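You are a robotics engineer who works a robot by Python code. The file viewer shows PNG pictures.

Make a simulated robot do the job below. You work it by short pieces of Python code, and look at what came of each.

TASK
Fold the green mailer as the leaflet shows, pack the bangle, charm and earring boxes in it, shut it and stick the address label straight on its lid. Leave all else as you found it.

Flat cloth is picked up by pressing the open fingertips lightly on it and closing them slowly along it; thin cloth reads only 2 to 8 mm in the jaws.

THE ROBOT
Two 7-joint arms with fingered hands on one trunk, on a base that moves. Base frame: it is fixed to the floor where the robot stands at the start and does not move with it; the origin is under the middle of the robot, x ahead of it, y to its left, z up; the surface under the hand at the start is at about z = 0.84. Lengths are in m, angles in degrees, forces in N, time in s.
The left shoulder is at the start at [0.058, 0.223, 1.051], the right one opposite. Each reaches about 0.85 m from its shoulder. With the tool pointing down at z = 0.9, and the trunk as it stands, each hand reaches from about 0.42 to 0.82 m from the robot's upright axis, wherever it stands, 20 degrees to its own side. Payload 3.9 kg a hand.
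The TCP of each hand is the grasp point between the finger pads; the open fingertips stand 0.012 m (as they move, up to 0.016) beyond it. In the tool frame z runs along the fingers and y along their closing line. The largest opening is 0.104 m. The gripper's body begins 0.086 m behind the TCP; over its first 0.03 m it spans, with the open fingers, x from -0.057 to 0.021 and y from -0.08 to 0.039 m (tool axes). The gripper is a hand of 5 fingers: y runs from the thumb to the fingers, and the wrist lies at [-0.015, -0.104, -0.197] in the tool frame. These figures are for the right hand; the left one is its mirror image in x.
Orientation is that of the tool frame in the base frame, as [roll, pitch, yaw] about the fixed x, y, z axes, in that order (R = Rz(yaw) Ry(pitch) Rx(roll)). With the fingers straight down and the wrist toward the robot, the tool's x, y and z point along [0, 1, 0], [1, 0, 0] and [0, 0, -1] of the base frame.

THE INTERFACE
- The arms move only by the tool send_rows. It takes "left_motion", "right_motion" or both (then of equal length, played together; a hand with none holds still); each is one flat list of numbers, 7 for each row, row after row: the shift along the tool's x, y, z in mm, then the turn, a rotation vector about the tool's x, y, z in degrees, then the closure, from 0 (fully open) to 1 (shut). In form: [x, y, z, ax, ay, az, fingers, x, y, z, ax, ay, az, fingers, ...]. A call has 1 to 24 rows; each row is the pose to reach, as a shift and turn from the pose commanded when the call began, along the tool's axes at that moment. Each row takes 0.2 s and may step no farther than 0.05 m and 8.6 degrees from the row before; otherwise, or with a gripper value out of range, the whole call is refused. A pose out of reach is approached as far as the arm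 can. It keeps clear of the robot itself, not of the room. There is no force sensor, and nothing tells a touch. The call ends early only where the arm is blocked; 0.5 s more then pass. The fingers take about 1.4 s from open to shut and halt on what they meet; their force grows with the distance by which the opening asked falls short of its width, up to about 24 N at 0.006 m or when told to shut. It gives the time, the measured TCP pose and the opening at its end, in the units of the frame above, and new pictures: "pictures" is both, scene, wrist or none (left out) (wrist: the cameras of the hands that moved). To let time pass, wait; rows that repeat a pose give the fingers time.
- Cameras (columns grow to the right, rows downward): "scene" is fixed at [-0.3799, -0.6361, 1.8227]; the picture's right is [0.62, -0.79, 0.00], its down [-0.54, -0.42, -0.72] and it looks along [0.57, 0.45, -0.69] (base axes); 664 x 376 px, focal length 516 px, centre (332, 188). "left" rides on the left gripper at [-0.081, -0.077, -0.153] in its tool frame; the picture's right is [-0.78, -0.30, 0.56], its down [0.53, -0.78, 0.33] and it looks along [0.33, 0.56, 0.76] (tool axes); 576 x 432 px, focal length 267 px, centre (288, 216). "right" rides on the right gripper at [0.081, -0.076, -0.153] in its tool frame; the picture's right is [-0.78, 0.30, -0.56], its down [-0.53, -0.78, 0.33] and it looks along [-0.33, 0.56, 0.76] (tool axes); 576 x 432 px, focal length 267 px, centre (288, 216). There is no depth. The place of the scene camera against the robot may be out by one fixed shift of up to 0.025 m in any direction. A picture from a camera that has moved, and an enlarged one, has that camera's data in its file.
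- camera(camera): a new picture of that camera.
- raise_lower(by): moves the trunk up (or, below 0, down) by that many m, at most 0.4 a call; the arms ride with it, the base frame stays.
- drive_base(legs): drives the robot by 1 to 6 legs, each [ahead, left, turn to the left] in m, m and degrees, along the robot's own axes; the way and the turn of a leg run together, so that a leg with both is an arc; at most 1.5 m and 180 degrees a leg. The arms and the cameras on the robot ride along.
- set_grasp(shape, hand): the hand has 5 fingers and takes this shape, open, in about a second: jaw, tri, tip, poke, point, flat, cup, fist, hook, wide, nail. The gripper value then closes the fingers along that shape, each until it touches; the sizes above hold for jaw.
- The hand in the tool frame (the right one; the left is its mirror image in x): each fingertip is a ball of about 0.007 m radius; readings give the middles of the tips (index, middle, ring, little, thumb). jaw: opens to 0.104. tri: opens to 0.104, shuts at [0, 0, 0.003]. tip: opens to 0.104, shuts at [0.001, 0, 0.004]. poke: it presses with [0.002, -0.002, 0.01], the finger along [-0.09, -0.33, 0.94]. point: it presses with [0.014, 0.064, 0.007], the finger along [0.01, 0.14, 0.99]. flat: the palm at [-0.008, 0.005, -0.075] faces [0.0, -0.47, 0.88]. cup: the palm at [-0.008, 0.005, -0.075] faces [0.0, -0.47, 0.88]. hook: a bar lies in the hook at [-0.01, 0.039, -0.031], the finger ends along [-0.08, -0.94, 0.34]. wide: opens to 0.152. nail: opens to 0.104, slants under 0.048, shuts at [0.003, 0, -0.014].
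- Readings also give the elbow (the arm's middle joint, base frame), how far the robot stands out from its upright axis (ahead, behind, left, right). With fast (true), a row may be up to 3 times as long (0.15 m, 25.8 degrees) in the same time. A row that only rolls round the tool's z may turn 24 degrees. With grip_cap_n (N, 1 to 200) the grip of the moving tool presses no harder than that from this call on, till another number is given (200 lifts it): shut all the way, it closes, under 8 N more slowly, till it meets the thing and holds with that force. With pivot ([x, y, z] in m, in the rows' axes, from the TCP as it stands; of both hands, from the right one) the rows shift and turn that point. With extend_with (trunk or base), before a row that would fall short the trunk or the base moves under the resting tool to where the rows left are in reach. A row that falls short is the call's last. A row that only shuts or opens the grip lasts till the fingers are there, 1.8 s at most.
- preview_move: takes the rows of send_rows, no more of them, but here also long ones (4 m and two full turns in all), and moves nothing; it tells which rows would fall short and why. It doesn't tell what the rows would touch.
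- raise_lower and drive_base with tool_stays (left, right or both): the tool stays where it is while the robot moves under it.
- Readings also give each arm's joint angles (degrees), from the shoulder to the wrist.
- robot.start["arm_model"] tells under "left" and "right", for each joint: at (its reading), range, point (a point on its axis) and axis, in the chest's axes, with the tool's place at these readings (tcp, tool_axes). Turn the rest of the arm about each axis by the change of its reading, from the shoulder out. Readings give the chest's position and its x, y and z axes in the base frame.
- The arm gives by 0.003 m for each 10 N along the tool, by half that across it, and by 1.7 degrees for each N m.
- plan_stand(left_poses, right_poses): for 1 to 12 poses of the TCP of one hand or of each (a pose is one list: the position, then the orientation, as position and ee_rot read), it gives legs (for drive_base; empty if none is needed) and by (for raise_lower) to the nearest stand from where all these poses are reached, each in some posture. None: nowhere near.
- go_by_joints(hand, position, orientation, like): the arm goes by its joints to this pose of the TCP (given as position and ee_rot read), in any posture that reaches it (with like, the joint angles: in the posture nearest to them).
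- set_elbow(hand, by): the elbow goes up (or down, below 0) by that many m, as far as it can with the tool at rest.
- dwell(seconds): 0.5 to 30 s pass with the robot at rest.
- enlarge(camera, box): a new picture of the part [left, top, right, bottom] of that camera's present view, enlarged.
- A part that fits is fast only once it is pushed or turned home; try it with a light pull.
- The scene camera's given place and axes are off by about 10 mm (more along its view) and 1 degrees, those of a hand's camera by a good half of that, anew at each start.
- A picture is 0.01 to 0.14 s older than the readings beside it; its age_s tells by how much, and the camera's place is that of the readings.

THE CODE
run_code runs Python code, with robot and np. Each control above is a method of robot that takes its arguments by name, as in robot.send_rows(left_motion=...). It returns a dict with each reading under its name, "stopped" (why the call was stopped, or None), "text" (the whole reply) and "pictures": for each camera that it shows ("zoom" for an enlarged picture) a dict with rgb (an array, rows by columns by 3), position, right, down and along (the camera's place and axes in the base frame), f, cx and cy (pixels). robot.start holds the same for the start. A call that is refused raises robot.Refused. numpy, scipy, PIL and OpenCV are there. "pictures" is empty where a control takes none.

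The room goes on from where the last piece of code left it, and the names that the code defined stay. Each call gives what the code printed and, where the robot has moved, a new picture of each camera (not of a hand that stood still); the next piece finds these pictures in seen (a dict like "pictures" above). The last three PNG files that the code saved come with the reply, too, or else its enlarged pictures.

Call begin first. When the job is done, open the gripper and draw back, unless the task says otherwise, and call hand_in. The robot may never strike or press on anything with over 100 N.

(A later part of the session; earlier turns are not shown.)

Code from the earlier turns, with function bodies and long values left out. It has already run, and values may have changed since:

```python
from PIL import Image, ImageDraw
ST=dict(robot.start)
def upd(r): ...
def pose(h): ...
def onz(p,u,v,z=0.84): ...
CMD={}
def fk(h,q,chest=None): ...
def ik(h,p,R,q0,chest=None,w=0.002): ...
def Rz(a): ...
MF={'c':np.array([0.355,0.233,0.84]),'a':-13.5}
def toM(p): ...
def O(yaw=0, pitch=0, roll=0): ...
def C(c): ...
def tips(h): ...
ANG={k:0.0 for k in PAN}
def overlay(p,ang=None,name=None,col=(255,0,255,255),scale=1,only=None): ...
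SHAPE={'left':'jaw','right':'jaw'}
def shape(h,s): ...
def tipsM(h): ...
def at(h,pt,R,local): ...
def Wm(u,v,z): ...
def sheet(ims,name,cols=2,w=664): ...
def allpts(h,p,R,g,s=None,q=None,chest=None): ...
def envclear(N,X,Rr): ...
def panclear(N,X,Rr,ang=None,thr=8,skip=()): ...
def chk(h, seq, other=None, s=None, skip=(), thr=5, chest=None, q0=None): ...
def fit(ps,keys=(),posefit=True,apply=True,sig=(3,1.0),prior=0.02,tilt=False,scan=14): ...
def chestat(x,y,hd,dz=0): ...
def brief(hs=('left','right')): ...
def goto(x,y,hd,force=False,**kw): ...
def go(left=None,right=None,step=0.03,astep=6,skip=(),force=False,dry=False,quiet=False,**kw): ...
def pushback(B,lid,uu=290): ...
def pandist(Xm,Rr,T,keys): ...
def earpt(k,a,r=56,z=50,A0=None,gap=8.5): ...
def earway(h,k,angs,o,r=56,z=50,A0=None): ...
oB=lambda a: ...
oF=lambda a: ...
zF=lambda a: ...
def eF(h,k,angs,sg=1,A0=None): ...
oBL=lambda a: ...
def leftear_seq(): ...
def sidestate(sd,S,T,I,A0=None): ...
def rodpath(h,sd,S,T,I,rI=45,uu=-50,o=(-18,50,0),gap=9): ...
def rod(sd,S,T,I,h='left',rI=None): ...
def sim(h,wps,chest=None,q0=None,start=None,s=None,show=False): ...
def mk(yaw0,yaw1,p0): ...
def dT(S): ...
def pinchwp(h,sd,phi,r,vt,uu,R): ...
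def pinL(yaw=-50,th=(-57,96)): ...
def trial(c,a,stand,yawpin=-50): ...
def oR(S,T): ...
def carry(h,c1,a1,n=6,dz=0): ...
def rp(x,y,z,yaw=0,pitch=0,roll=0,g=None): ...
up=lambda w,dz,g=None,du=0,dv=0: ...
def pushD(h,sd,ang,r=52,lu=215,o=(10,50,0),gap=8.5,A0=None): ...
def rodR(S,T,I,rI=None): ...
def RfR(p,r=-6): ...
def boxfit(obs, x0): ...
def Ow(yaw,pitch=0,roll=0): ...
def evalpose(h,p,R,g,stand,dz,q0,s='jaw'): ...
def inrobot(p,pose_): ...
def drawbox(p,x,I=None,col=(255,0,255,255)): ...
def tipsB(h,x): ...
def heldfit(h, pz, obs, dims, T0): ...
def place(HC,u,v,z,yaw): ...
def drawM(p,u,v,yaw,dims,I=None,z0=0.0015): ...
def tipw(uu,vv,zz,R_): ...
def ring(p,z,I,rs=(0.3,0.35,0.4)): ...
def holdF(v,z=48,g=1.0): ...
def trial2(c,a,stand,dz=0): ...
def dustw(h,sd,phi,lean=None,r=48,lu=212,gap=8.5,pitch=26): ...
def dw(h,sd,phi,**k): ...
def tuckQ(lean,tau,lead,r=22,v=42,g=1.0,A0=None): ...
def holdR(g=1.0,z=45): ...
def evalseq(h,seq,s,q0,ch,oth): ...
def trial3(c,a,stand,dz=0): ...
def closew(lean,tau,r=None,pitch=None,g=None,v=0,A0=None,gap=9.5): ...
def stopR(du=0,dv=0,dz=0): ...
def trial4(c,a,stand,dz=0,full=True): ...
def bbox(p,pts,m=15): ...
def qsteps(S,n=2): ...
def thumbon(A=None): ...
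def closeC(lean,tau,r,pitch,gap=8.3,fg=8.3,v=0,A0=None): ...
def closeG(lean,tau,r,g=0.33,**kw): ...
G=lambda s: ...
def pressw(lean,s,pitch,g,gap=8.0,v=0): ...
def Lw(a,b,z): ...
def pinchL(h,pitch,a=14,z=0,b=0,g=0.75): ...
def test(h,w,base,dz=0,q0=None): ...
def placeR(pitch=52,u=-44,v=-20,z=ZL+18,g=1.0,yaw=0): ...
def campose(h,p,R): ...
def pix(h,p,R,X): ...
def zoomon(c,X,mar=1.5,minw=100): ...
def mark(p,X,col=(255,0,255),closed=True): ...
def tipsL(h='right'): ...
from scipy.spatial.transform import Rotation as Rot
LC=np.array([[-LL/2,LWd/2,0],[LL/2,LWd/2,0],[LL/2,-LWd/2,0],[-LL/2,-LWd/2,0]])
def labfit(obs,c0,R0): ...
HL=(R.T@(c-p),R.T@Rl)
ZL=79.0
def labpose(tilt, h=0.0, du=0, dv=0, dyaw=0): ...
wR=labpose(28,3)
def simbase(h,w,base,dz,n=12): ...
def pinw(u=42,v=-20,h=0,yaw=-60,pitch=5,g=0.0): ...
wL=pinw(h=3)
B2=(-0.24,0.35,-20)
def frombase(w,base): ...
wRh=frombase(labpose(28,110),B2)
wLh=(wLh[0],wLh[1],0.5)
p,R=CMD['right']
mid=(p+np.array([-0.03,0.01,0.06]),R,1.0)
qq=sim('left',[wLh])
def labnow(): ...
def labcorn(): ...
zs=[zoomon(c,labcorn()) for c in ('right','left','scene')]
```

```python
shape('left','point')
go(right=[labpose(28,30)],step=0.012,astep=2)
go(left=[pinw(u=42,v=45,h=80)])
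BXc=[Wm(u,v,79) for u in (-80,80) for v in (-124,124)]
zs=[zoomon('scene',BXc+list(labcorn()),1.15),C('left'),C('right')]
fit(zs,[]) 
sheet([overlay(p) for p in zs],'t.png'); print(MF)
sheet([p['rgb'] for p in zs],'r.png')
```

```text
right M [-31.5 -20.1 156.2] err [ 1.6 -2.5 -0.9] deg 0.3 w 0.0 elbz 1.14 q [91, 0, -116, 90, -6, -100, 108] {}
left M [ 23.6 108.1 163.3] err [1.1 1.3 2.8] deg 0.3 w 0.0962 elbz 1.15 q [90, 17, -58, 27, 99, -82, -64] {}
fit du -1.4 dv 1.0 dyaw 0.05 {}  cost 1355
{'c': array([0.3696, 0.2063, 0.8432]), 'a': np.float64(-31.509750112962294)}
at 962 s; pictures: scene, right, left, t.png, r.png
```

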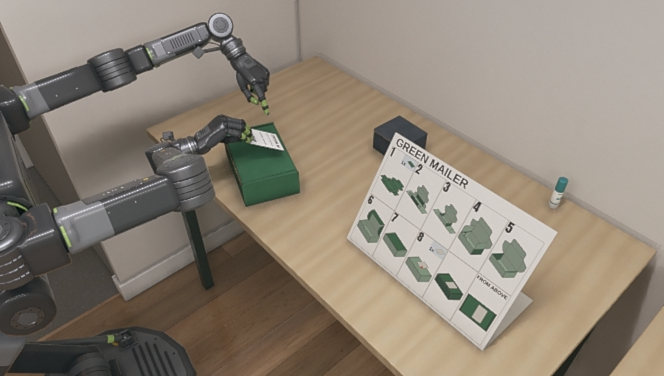

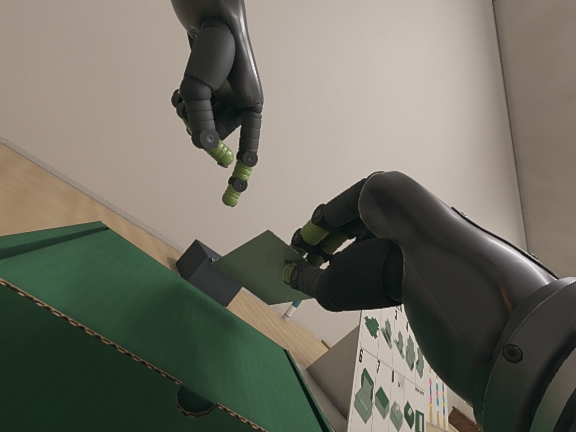

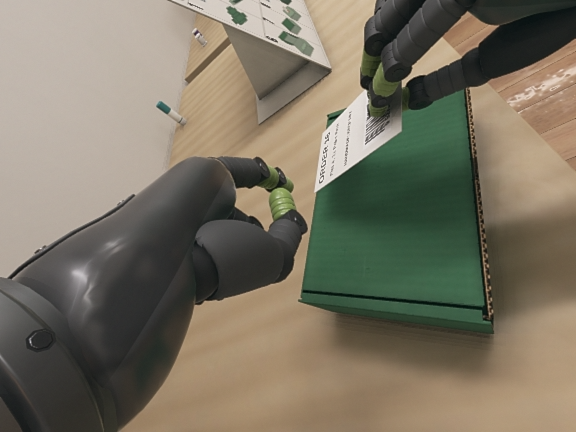

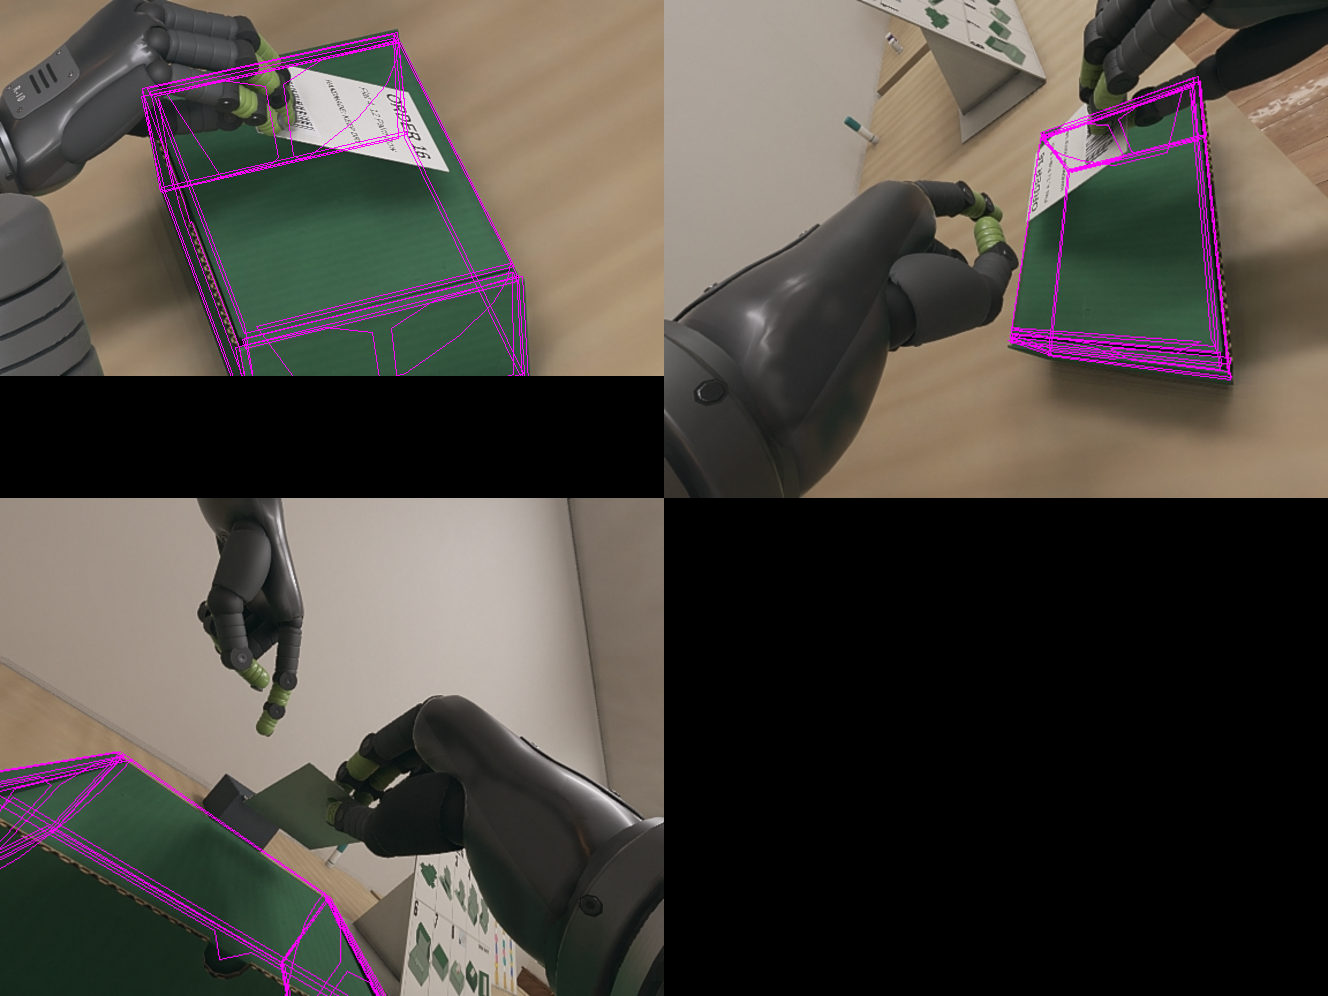

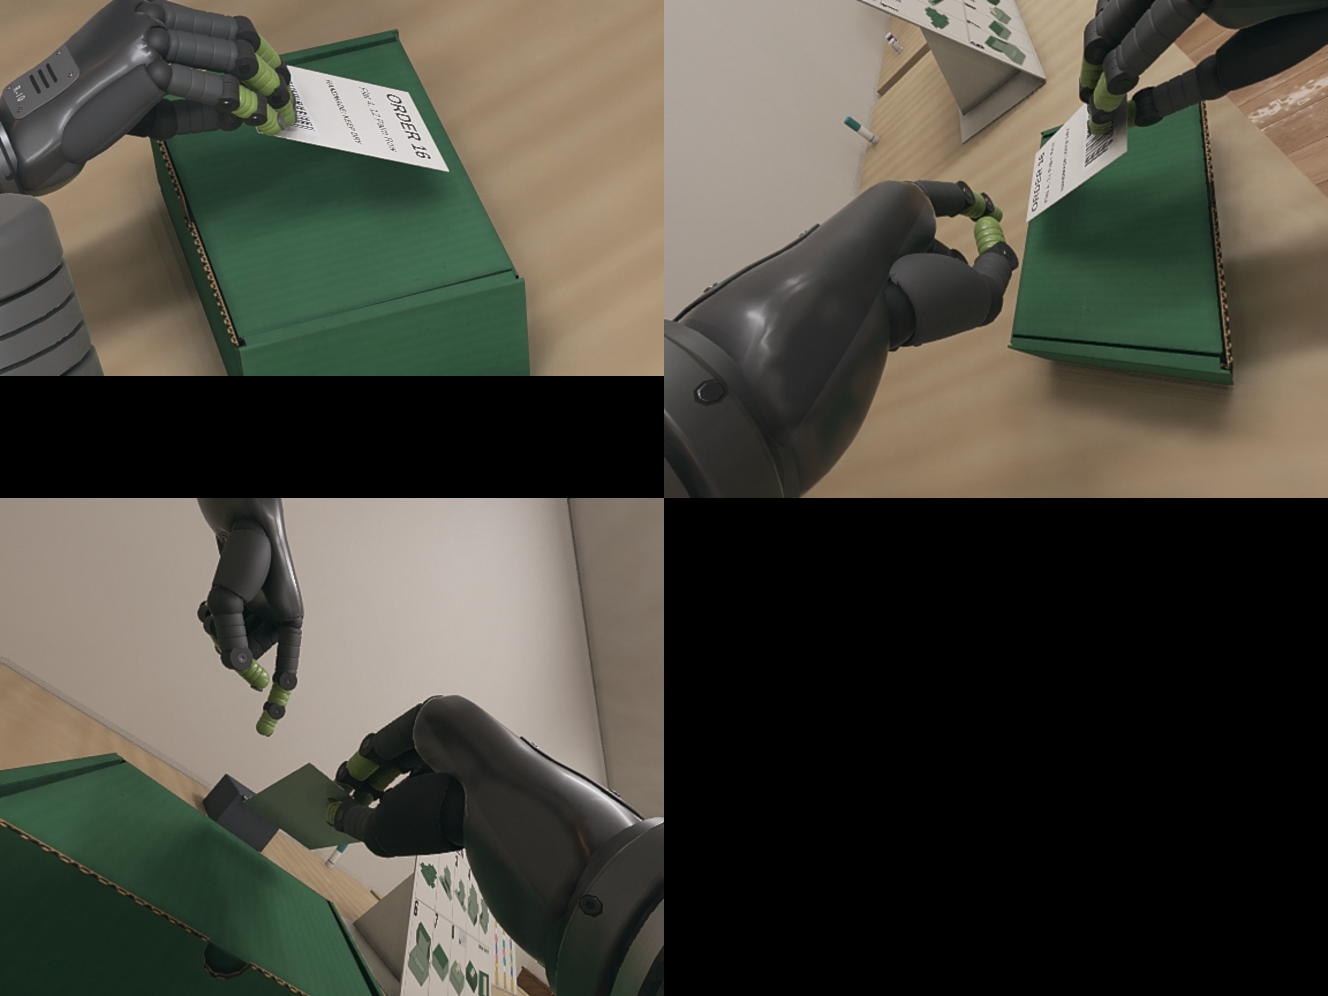

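```python
go(left=[pinw(u=42,v=55,h=8)],step=0.015,quiet=True)
ims=[]
for h in (4,2,0,-2,-4):
    go(left=[pinw(u=42,v=55,h=h)],step=0.002,skip='all',quiet=True); upd(robot.dwell(seconds=0.5))
    p,R=pose('left'); t=np.array(tips('left'))[0]
    print(h,np.round(tipsM('left')[0],1),'tcp err',np.round(toM(p)*1000-toM(CMD['left'][0])*1000,1),'tip tool',np.round(R.T@(t-p)*1000,1))
    ims.append(zoomon('right',[Wm(42,55,70),Wm(42,55,110)])['rgb'])
go(left=[pinw(u=42,v=55,h=40)],step=0.01,skip='all',quiet=True)
sheet(ims[1:],'r.png')
```

```text
4 [39.2 56.6 91.6] tcp err [-1.5 -0.4  1.3] tip tool [-14.1  61.2  -0.3]
2 [40.6 56.1 90.7] tcp err [-0.1 -0.8  2.4] tip tool [-14.1  61.2  -0.3]
0 [39.8 57.3 88.3] tcp err [-0.9  0.3  2. ] tip tool [-14.1  61.2  -0.3]
-2 [39.4 56.7 87.1] tcp err [-1.3 -0.3  2.8] tip tool [-14.1  61.2  -0.3]
-4 [40.4 57.3 83.3] tcp err [-0.3  0.3  0.8] tip tool [-14.1  61.2  -0.3]
at 970 s; pictures: scene, left, r.png
```

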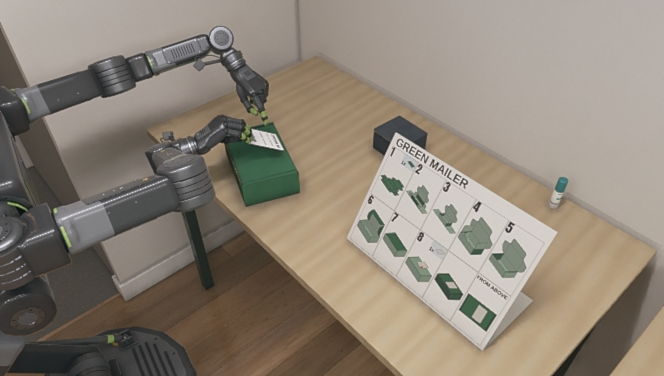

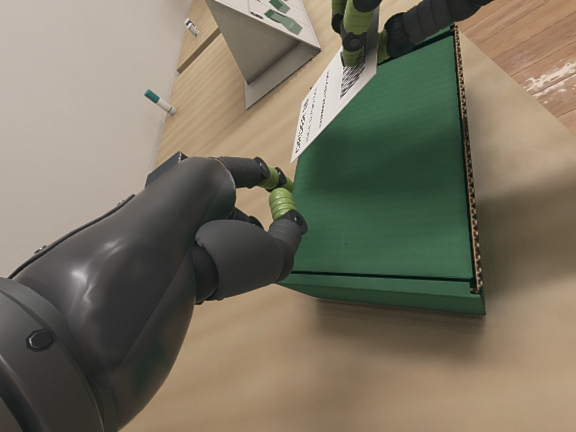

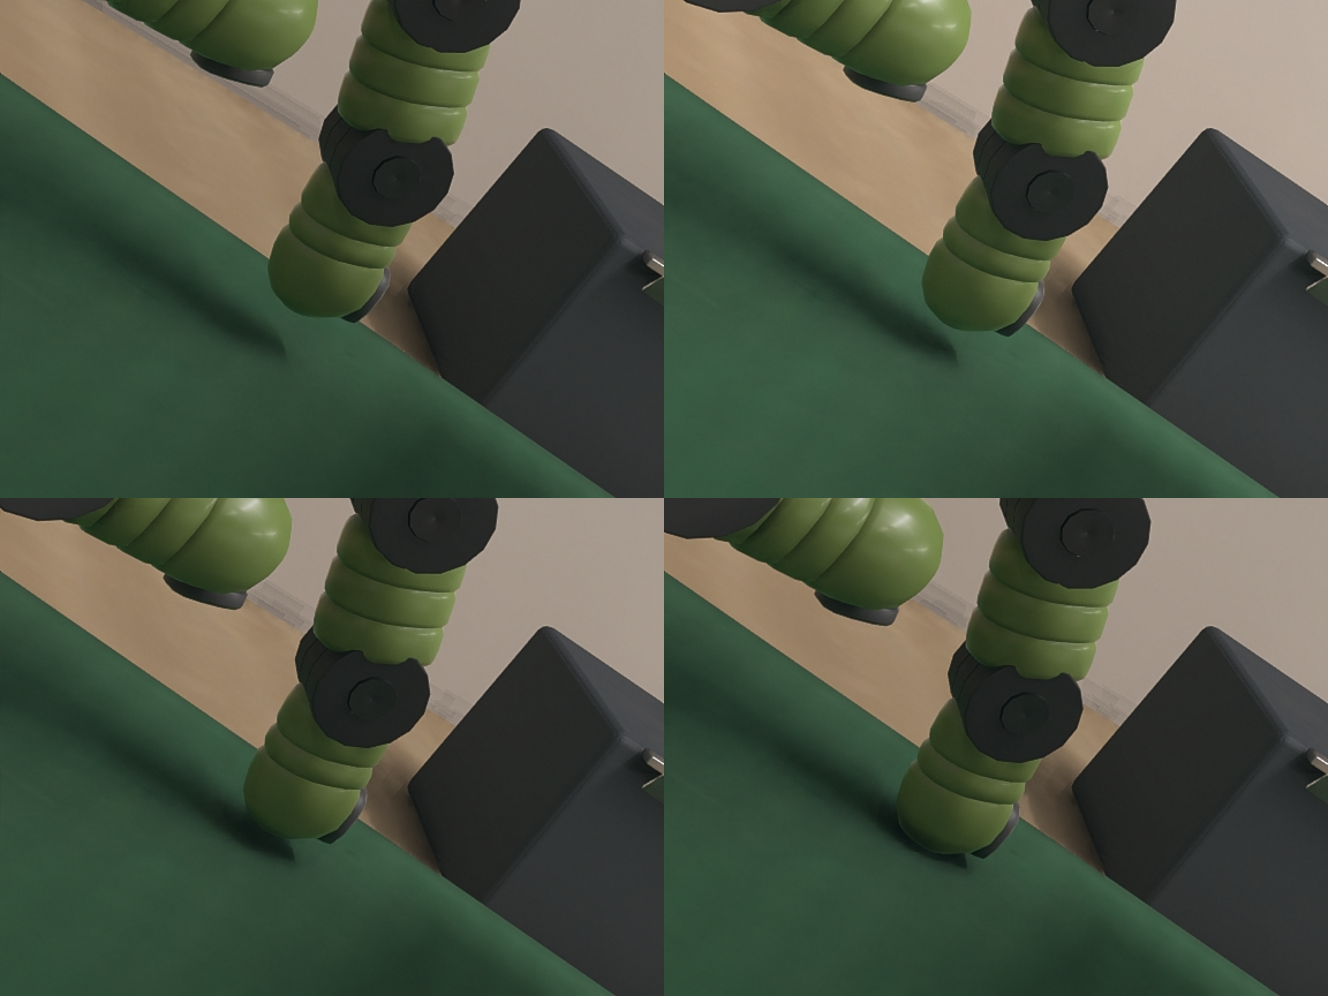

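```python
ZL=76.0
go(left=[pinw(u=42,v=45,h=95)],quiet=True)
go(right=[labpose(28,5)],step=0.006,astep=2); upd(robot.dwell(seconds=0.5))
print(np.round([toM(x)*1000 for x in labcorn()],1))
BXc=[Wm(u,v,76) for u in (-80,80) for v in (-124,124)]
zs=[zoomon('scene',BXc,1.08),zoomon('left',BXc,1.05),zoomon('right',list(labcorn())+[Wm(77,110,76),Wm(77,-110,76)],1.1)]
for i,z in enumerate(zs):
    I=z['rgb']; Image.fromarray(I).resize((I.shape[1]*2,I.shape[0]*2),Image.BICUBIC).save('z%d.png'%i)
```

```text
right M [-32.7 -18.3 131.2] err [ 0.4 -0.7  2.1] deg 0.4 w 0.0 elbz 1.11 q [86, -1, -116, 88, -10, -100, 108] {}
[[-43.9  17.3 137.4]
 [ 58.8  17.4  83.4]
 [ 58.9 -59.8  83.3]
 [-43.8 -59.9 137.3]]
at 973 s; pictures: scene, right, left, z0.png, z1.png, z2.png
```

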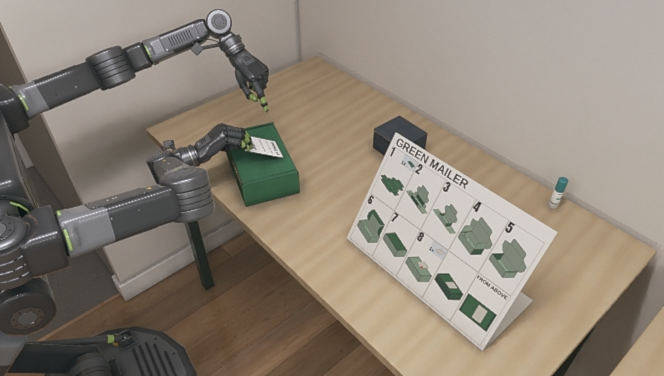

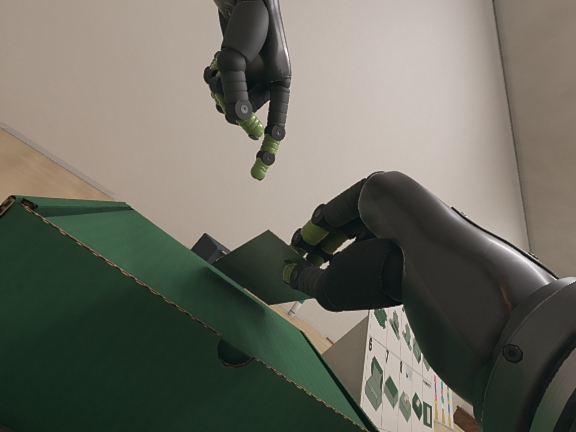

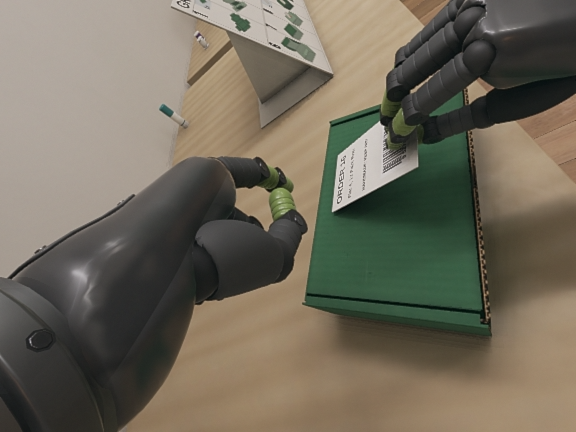

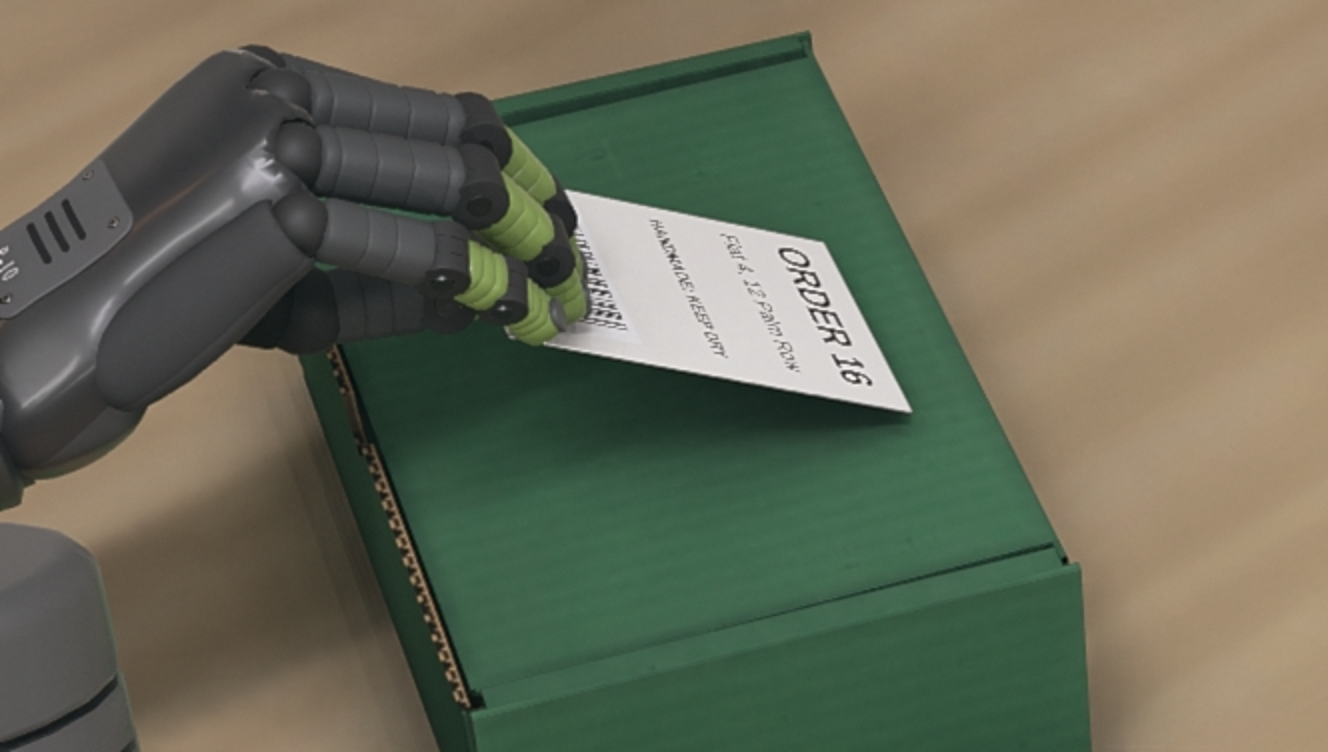

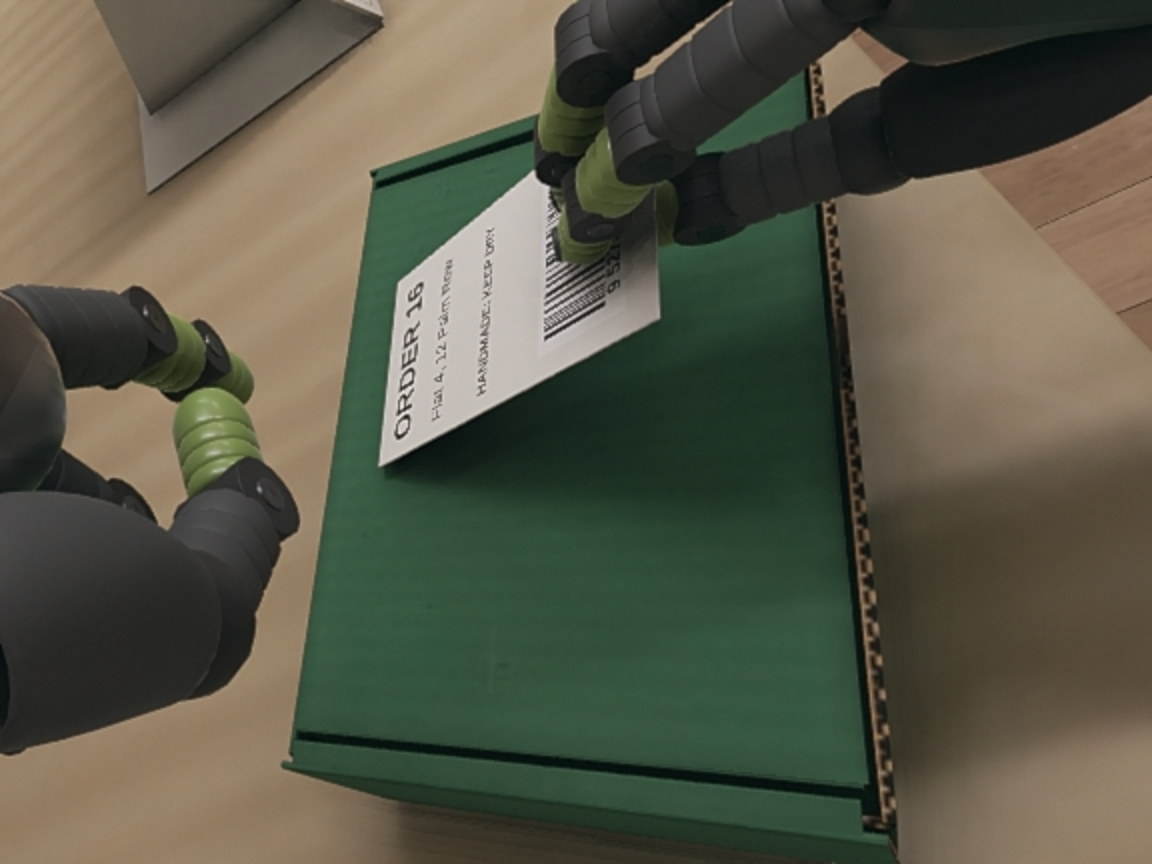

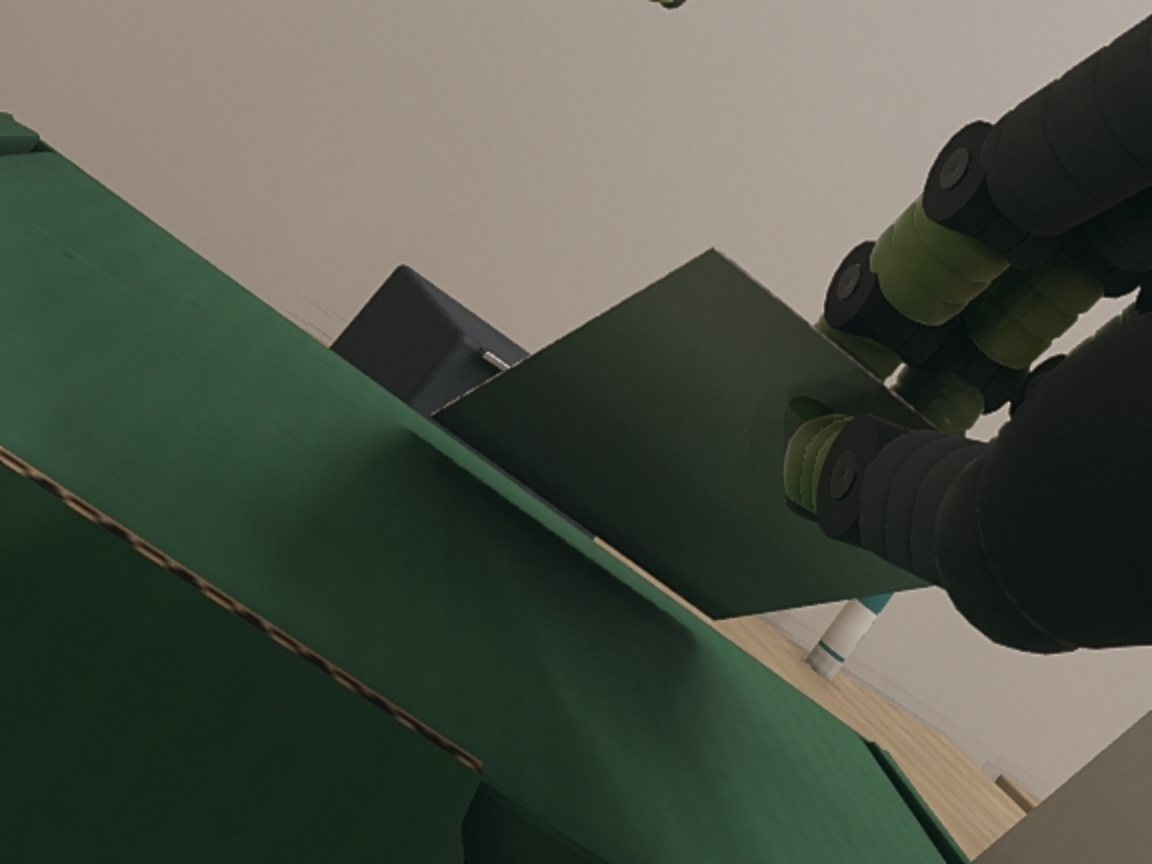

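```python
def bp(z,u,v,h): return np.round(toM(onz(z,u/2,v/2,MF['c'][2]+h/1000))*1000,1)
def hd(a,b): d_=a-b; return round(float(np.degrees(np.arctan2(-d_[0],d_[1]))),2)
for z,lab,lid in ((zs[0],((823,242),(912,412)),((814,58),(1060,545))),(zs[1],((379,467),(399,281)),((296,733),(373,190)))):
    a,b=[bp(z,*x,82.5) for x in lab]; c_,d_=[bp(z,*x,76) for x in lid]
    print('label',a,b,hd(a,b),'| lid',c_,d_,hd(c_,d_),'| gap',np.round((c_+d_)/2-(a+b)/2,1))
a,b=bp(zs[1],298,732,76),bp(zs[1],866,785,75); print('lid left edge',a,b,np.degrees(np.arctan2(a[1]-b[1],a[0]-b[0])))
a,b=bp(zs[1],866,785,75),bp(zs[1],805,80,75); print('lid front edge',a,b,hd(a,b))
obs=[(zs[1],0,660/2,318/2,1),(zs[1],1,379/2,467/2,1),(zs[1],2,399/2,281/2,1),(zs[2],0,713/2,249/2,1),(zs[2],1,429/2,415/2,1),(zs[2],2,715/2,619/2,1)]
c,Rl=labfit(obs,*labnow()); print(Rot.from_matrix(Rz(MF['a']).T@Rl).as_euler('ZYX',degrees=True),np.round([toM(x)*1000 for x in c+LC@Rl.T],1))
```

```text
label [53.9 23.  82.5] [ 55.3 -54.1  82.5] 1.04 | lid [ 77.1 113.1  76. ] [  76.8 -110.5   76. ] -0.08 | gap [22.3 16.8 -6.5]
label [51.2 22.8 82.5] [ 52.8 -55.2  82.5] 1.18 | lid [ 73.3 113.1  76. ] [  74.8 -112.5   76. ] 0.38 | gap [22.  16.5 -6.5]
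lid left edge [ 72.6 112.7  76. ] [-77.8 112.   75. ] 0.26666726105104
lid front edge [-77.8 112.   75. ] [ -78.5 -100.2   75. ] -0.19
res mm [ 0.2 -0.3 -0.1 -0.9 -0.3  0.1 -0.4 -0.2 -0.5  0.1 -0.2  0.1]
[ 0.7386 28.2839 -0.5287] [[-49.2  19.1 134.9]
 [ 53.   20.4  79.9]
 [ 54.3 -56.8  80.6]
 [-47.8 -58.1 135.5]]
at 973 s; pictures: none, as the robot has not moved
```

```python
def arcw(phi,h=-1.0,du=2,dv=-3.5,dyaw=-0.8,g=1.0):
    w=labpose(28,h,du,dv,dyaw); a=np.radians(phi); b=np.radians(28)
    return (w[0]+Rz(MF['a']+dyaw)@np.array([-100*(np.cos(a)-np.cos(b)),0,100*(np.sin(a)-np.sin(b))])/1000,w[1],g)
go(right=[arcw(28,h=5)],step=0.003,quiet=True); upd(robot.dwell(seconds=0.5))
go(right=[arcw(28)]+[arcw(f) for f in (26,24,22,20)],step=0.002,skip='all'); upd(robot.dwell(seconds=0.5))
print(tipsM('right'))
def three():
    global zs
    zs=[zoomon('scene',BXc,1.08),zoomon('left',BXc,1.05),zoomon('right',[Wm(58,20,76),Wm(58,-60,76),Wm(-50,20,110),Wm(-50,-40,76)],1.2)]
    for i,z in enumerate(zs):
        I=z['rgb']; Image.fromarray(I).resize((I.shape[1]*2,I.shape[0]*2),Image.BICUBIC).save('z%d.png'%i)
three()
```

```text
right M [-35.7 -21.8 110.8] err [ 1.  -2.1  0.5] deg 0.3 w 0.0 elbz 1.09 q [82, 0, -114, 86, -15, -100, 107] {}
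[[-30.8 -15.1 114.5]
 [-29.7 -31.7 115.1]
 [-33.  -47.5 116.9]
 [-41.5 -63.2 125.1]
 [-36.1 -22.5 104.6]]
at 977 s; pictures: scene, right, z0.png, z1.png, z2.png
```

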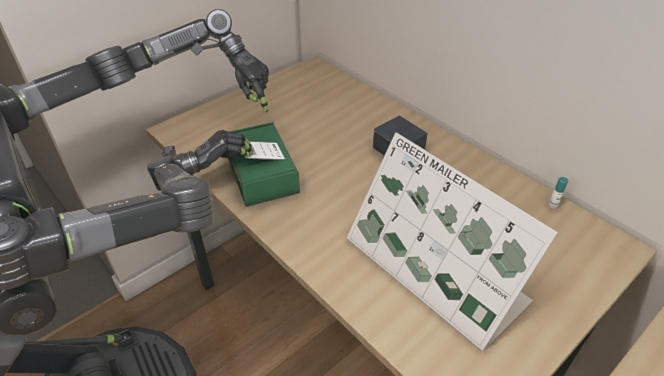

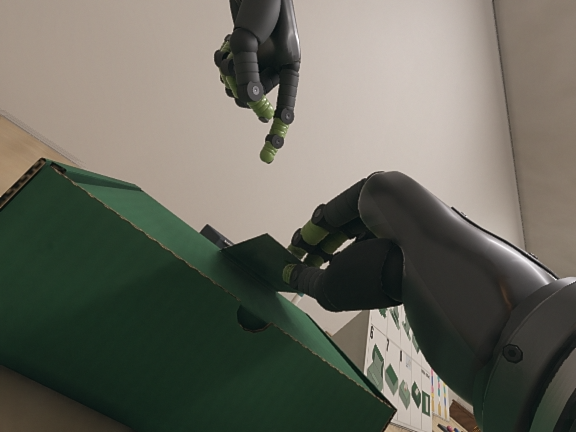

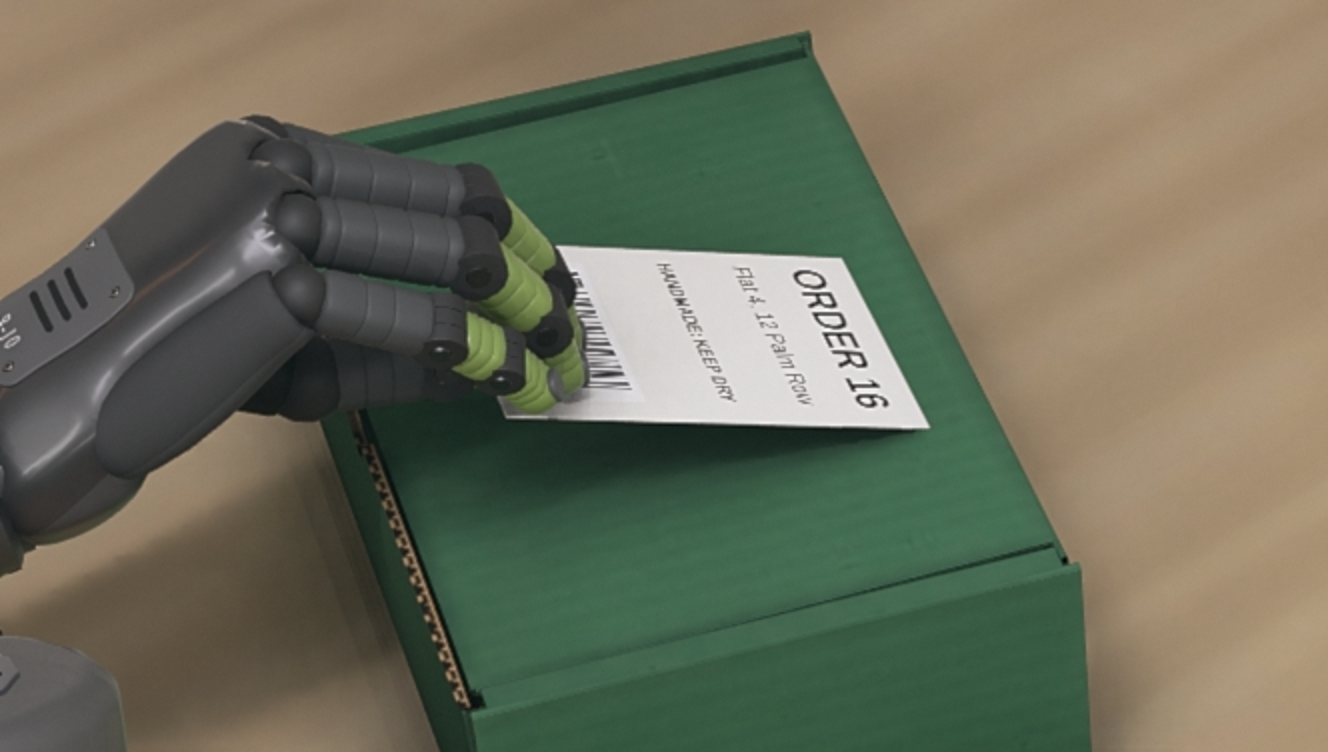

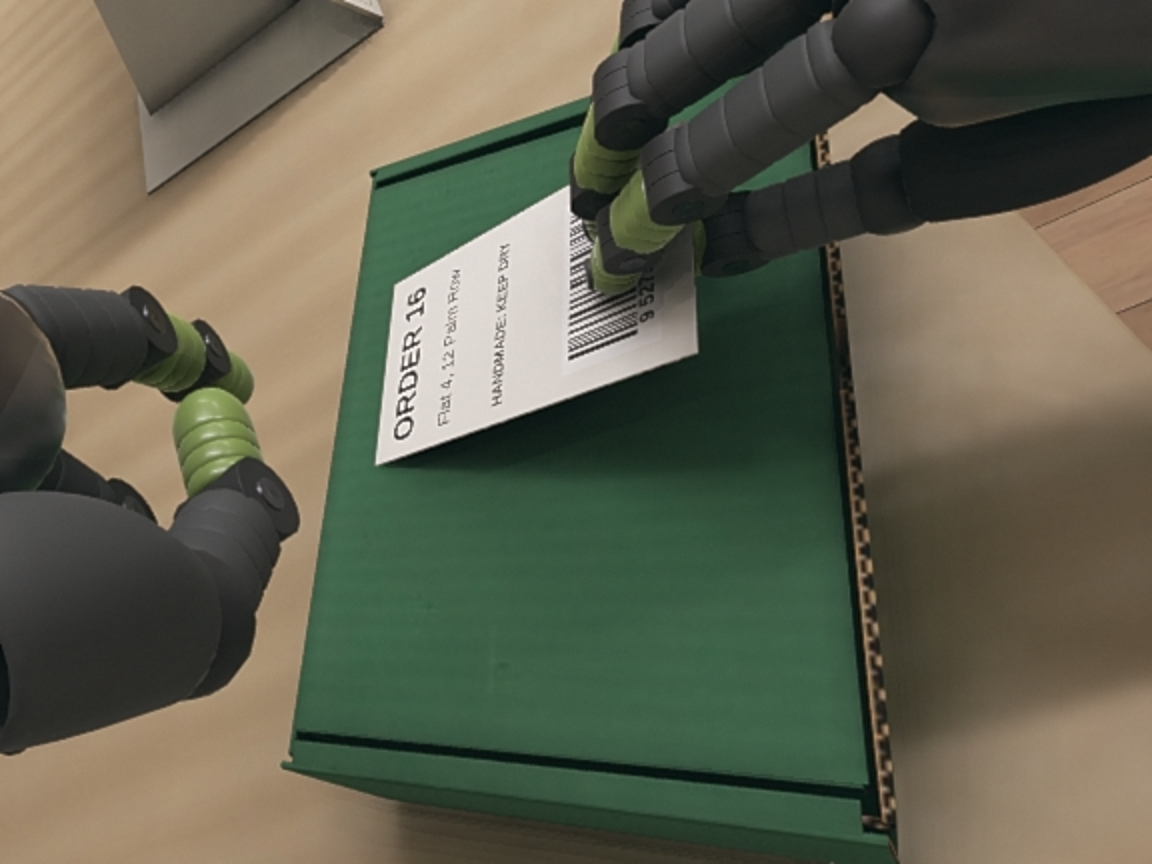

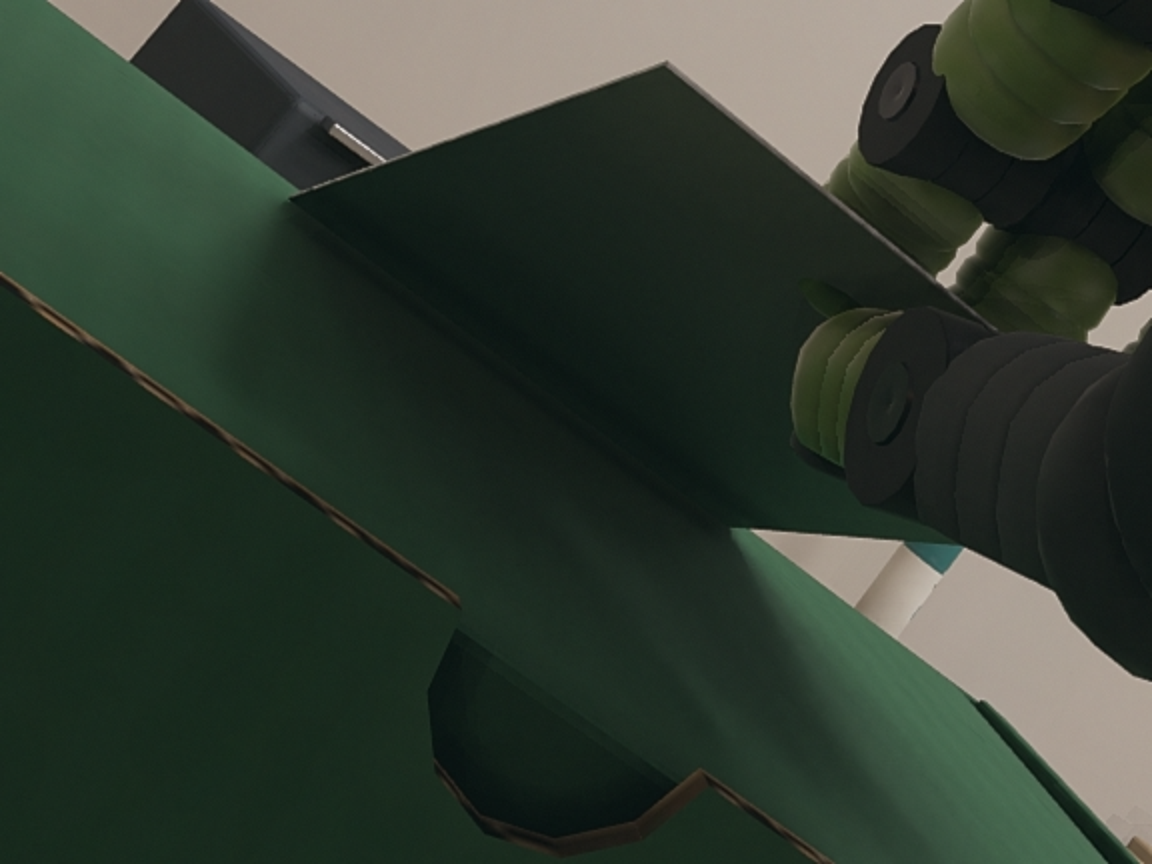

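```python
def meas(sc,lf,h=78):
    for z,lab,lid in ((zs[0],sc,((814,58),(1060,545))),(zs[1],lf,((296,733),(373,190)))):
        a,b=[bp(z,*x,h) for x in lab]; c_,d_=[bp(z,*x,76) for x in lid]
        print('label',a,b,'rel heading %.2f'%(hd(a,b)-hd(c_,d_)),'| gap',np.round((c_+d_)/2-(a+b)/2,1))
meas(((841,258),(929,429)),((376,464),(396,285)))
obs=[(zs[1],0,697/2,353/2,1),(zs[1],1,376/2,464/2,1),(zs[1],2,396/2,285/2,1),(zs[2],0,668/2,63/2,1),(zs[2],1,289/2,199/2,1),(zs[2],2,730/2,527/2,1)]
c,Rl=labfit(obs,*labnow()); print(Rot.from_matrix(Rz(MF['a']).T@Rl).as_euler('ZYX',degrees=True),np.round([toM(x)*1000 for x in c+LC@Rl.T],1))
print('tips in label',np.round((np.array(tips('right'))-c)@Rl*1000,1))
chk('right',[(f,*arcw(f),ANG) for f in (16,13,11)],thr=15)
```

```text
label [57.7 20.2 78. ] [ 58.7 -56.9  78. ] rel heading 0.82 | gap [18.7 19.6 -2. ]
label [55.2 19.1 78. ] [ 56.5 -57.4  78. ] rel heading 0.59 | gap [18.2 19.5 -2. ]
res mm [ 0.1  0.1 -0.3  0.4 -0.1  0.1  0.2 -0.   0.   0.1  0.3  0.2]
[ 0.5666 19.011  -0.2862] [[-53.   17.4 113.8]
 [ 56.7  18.5  76. ]
 [ 57.5 -58.7  76.3]
 [-52.1 -59.8 114.1]]
tips in label [[-37.6   5.9   7.7]
 [-36.9 -10.7   8.4]
 [-40.7 -26.5   9. ]
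 [-51.6 -42.1  13.8]
 [-39.4  -1.5  -3.5]]
16 [-39, -20, 104] {'lid': ('th2', 9, 'out'), 'tuck': ('th1', 13, 'in')} {} other (104, 'ix1', 'ix2') q [81, -1, -114, 85, -15, -101, 107] 
13 [-40, -20, 99] {'F': ('th1', 10, 'in'), 'lid': ('th2', 4, 'out'), 'tuck': ('th1', 7, 'in')} {} other (107, 'ix0', 'ix2') q [80, -1, -115, 85, -15, -101, 108] 
11 [-41, -20, 95] {'F': ('th1', 6, 'in'), 'lid': ('th2', 1, 'out'), 'tuck': ('th1', 4, 'in')} {} other (109, 'ix0', 'ix2') q [80, -1, -115, 84, -15, -101, 108]
at 977 s; pictures: none, as the robot has not moved
```

```python
go(right=[arcw(f,dyaw=-1.3) for f in (18,16,14,12)],step=0.002,skip='all'); upd(robot.dwell(seconds=0.5))
print(tipsM('right')); three()
```

```text
right M [-40.5 -19.6  97.9] err [ 0.1 -0.8  1. ] deg 0.2 w 0.0 elbz 1.07 q [78, -1, -112, 85, -18, -100, 105] {}
[[-35.6 -12.9 101.6]
 [-34.7 -29.5 102.2]
 [-38.1 -45.3 104.1]
 [-46.8 -60.9 112.3]
 [-40.5 -19.6  91.3]]
at 979 s; pictures: scene, right, z0.png, z1.png, z2.png
```

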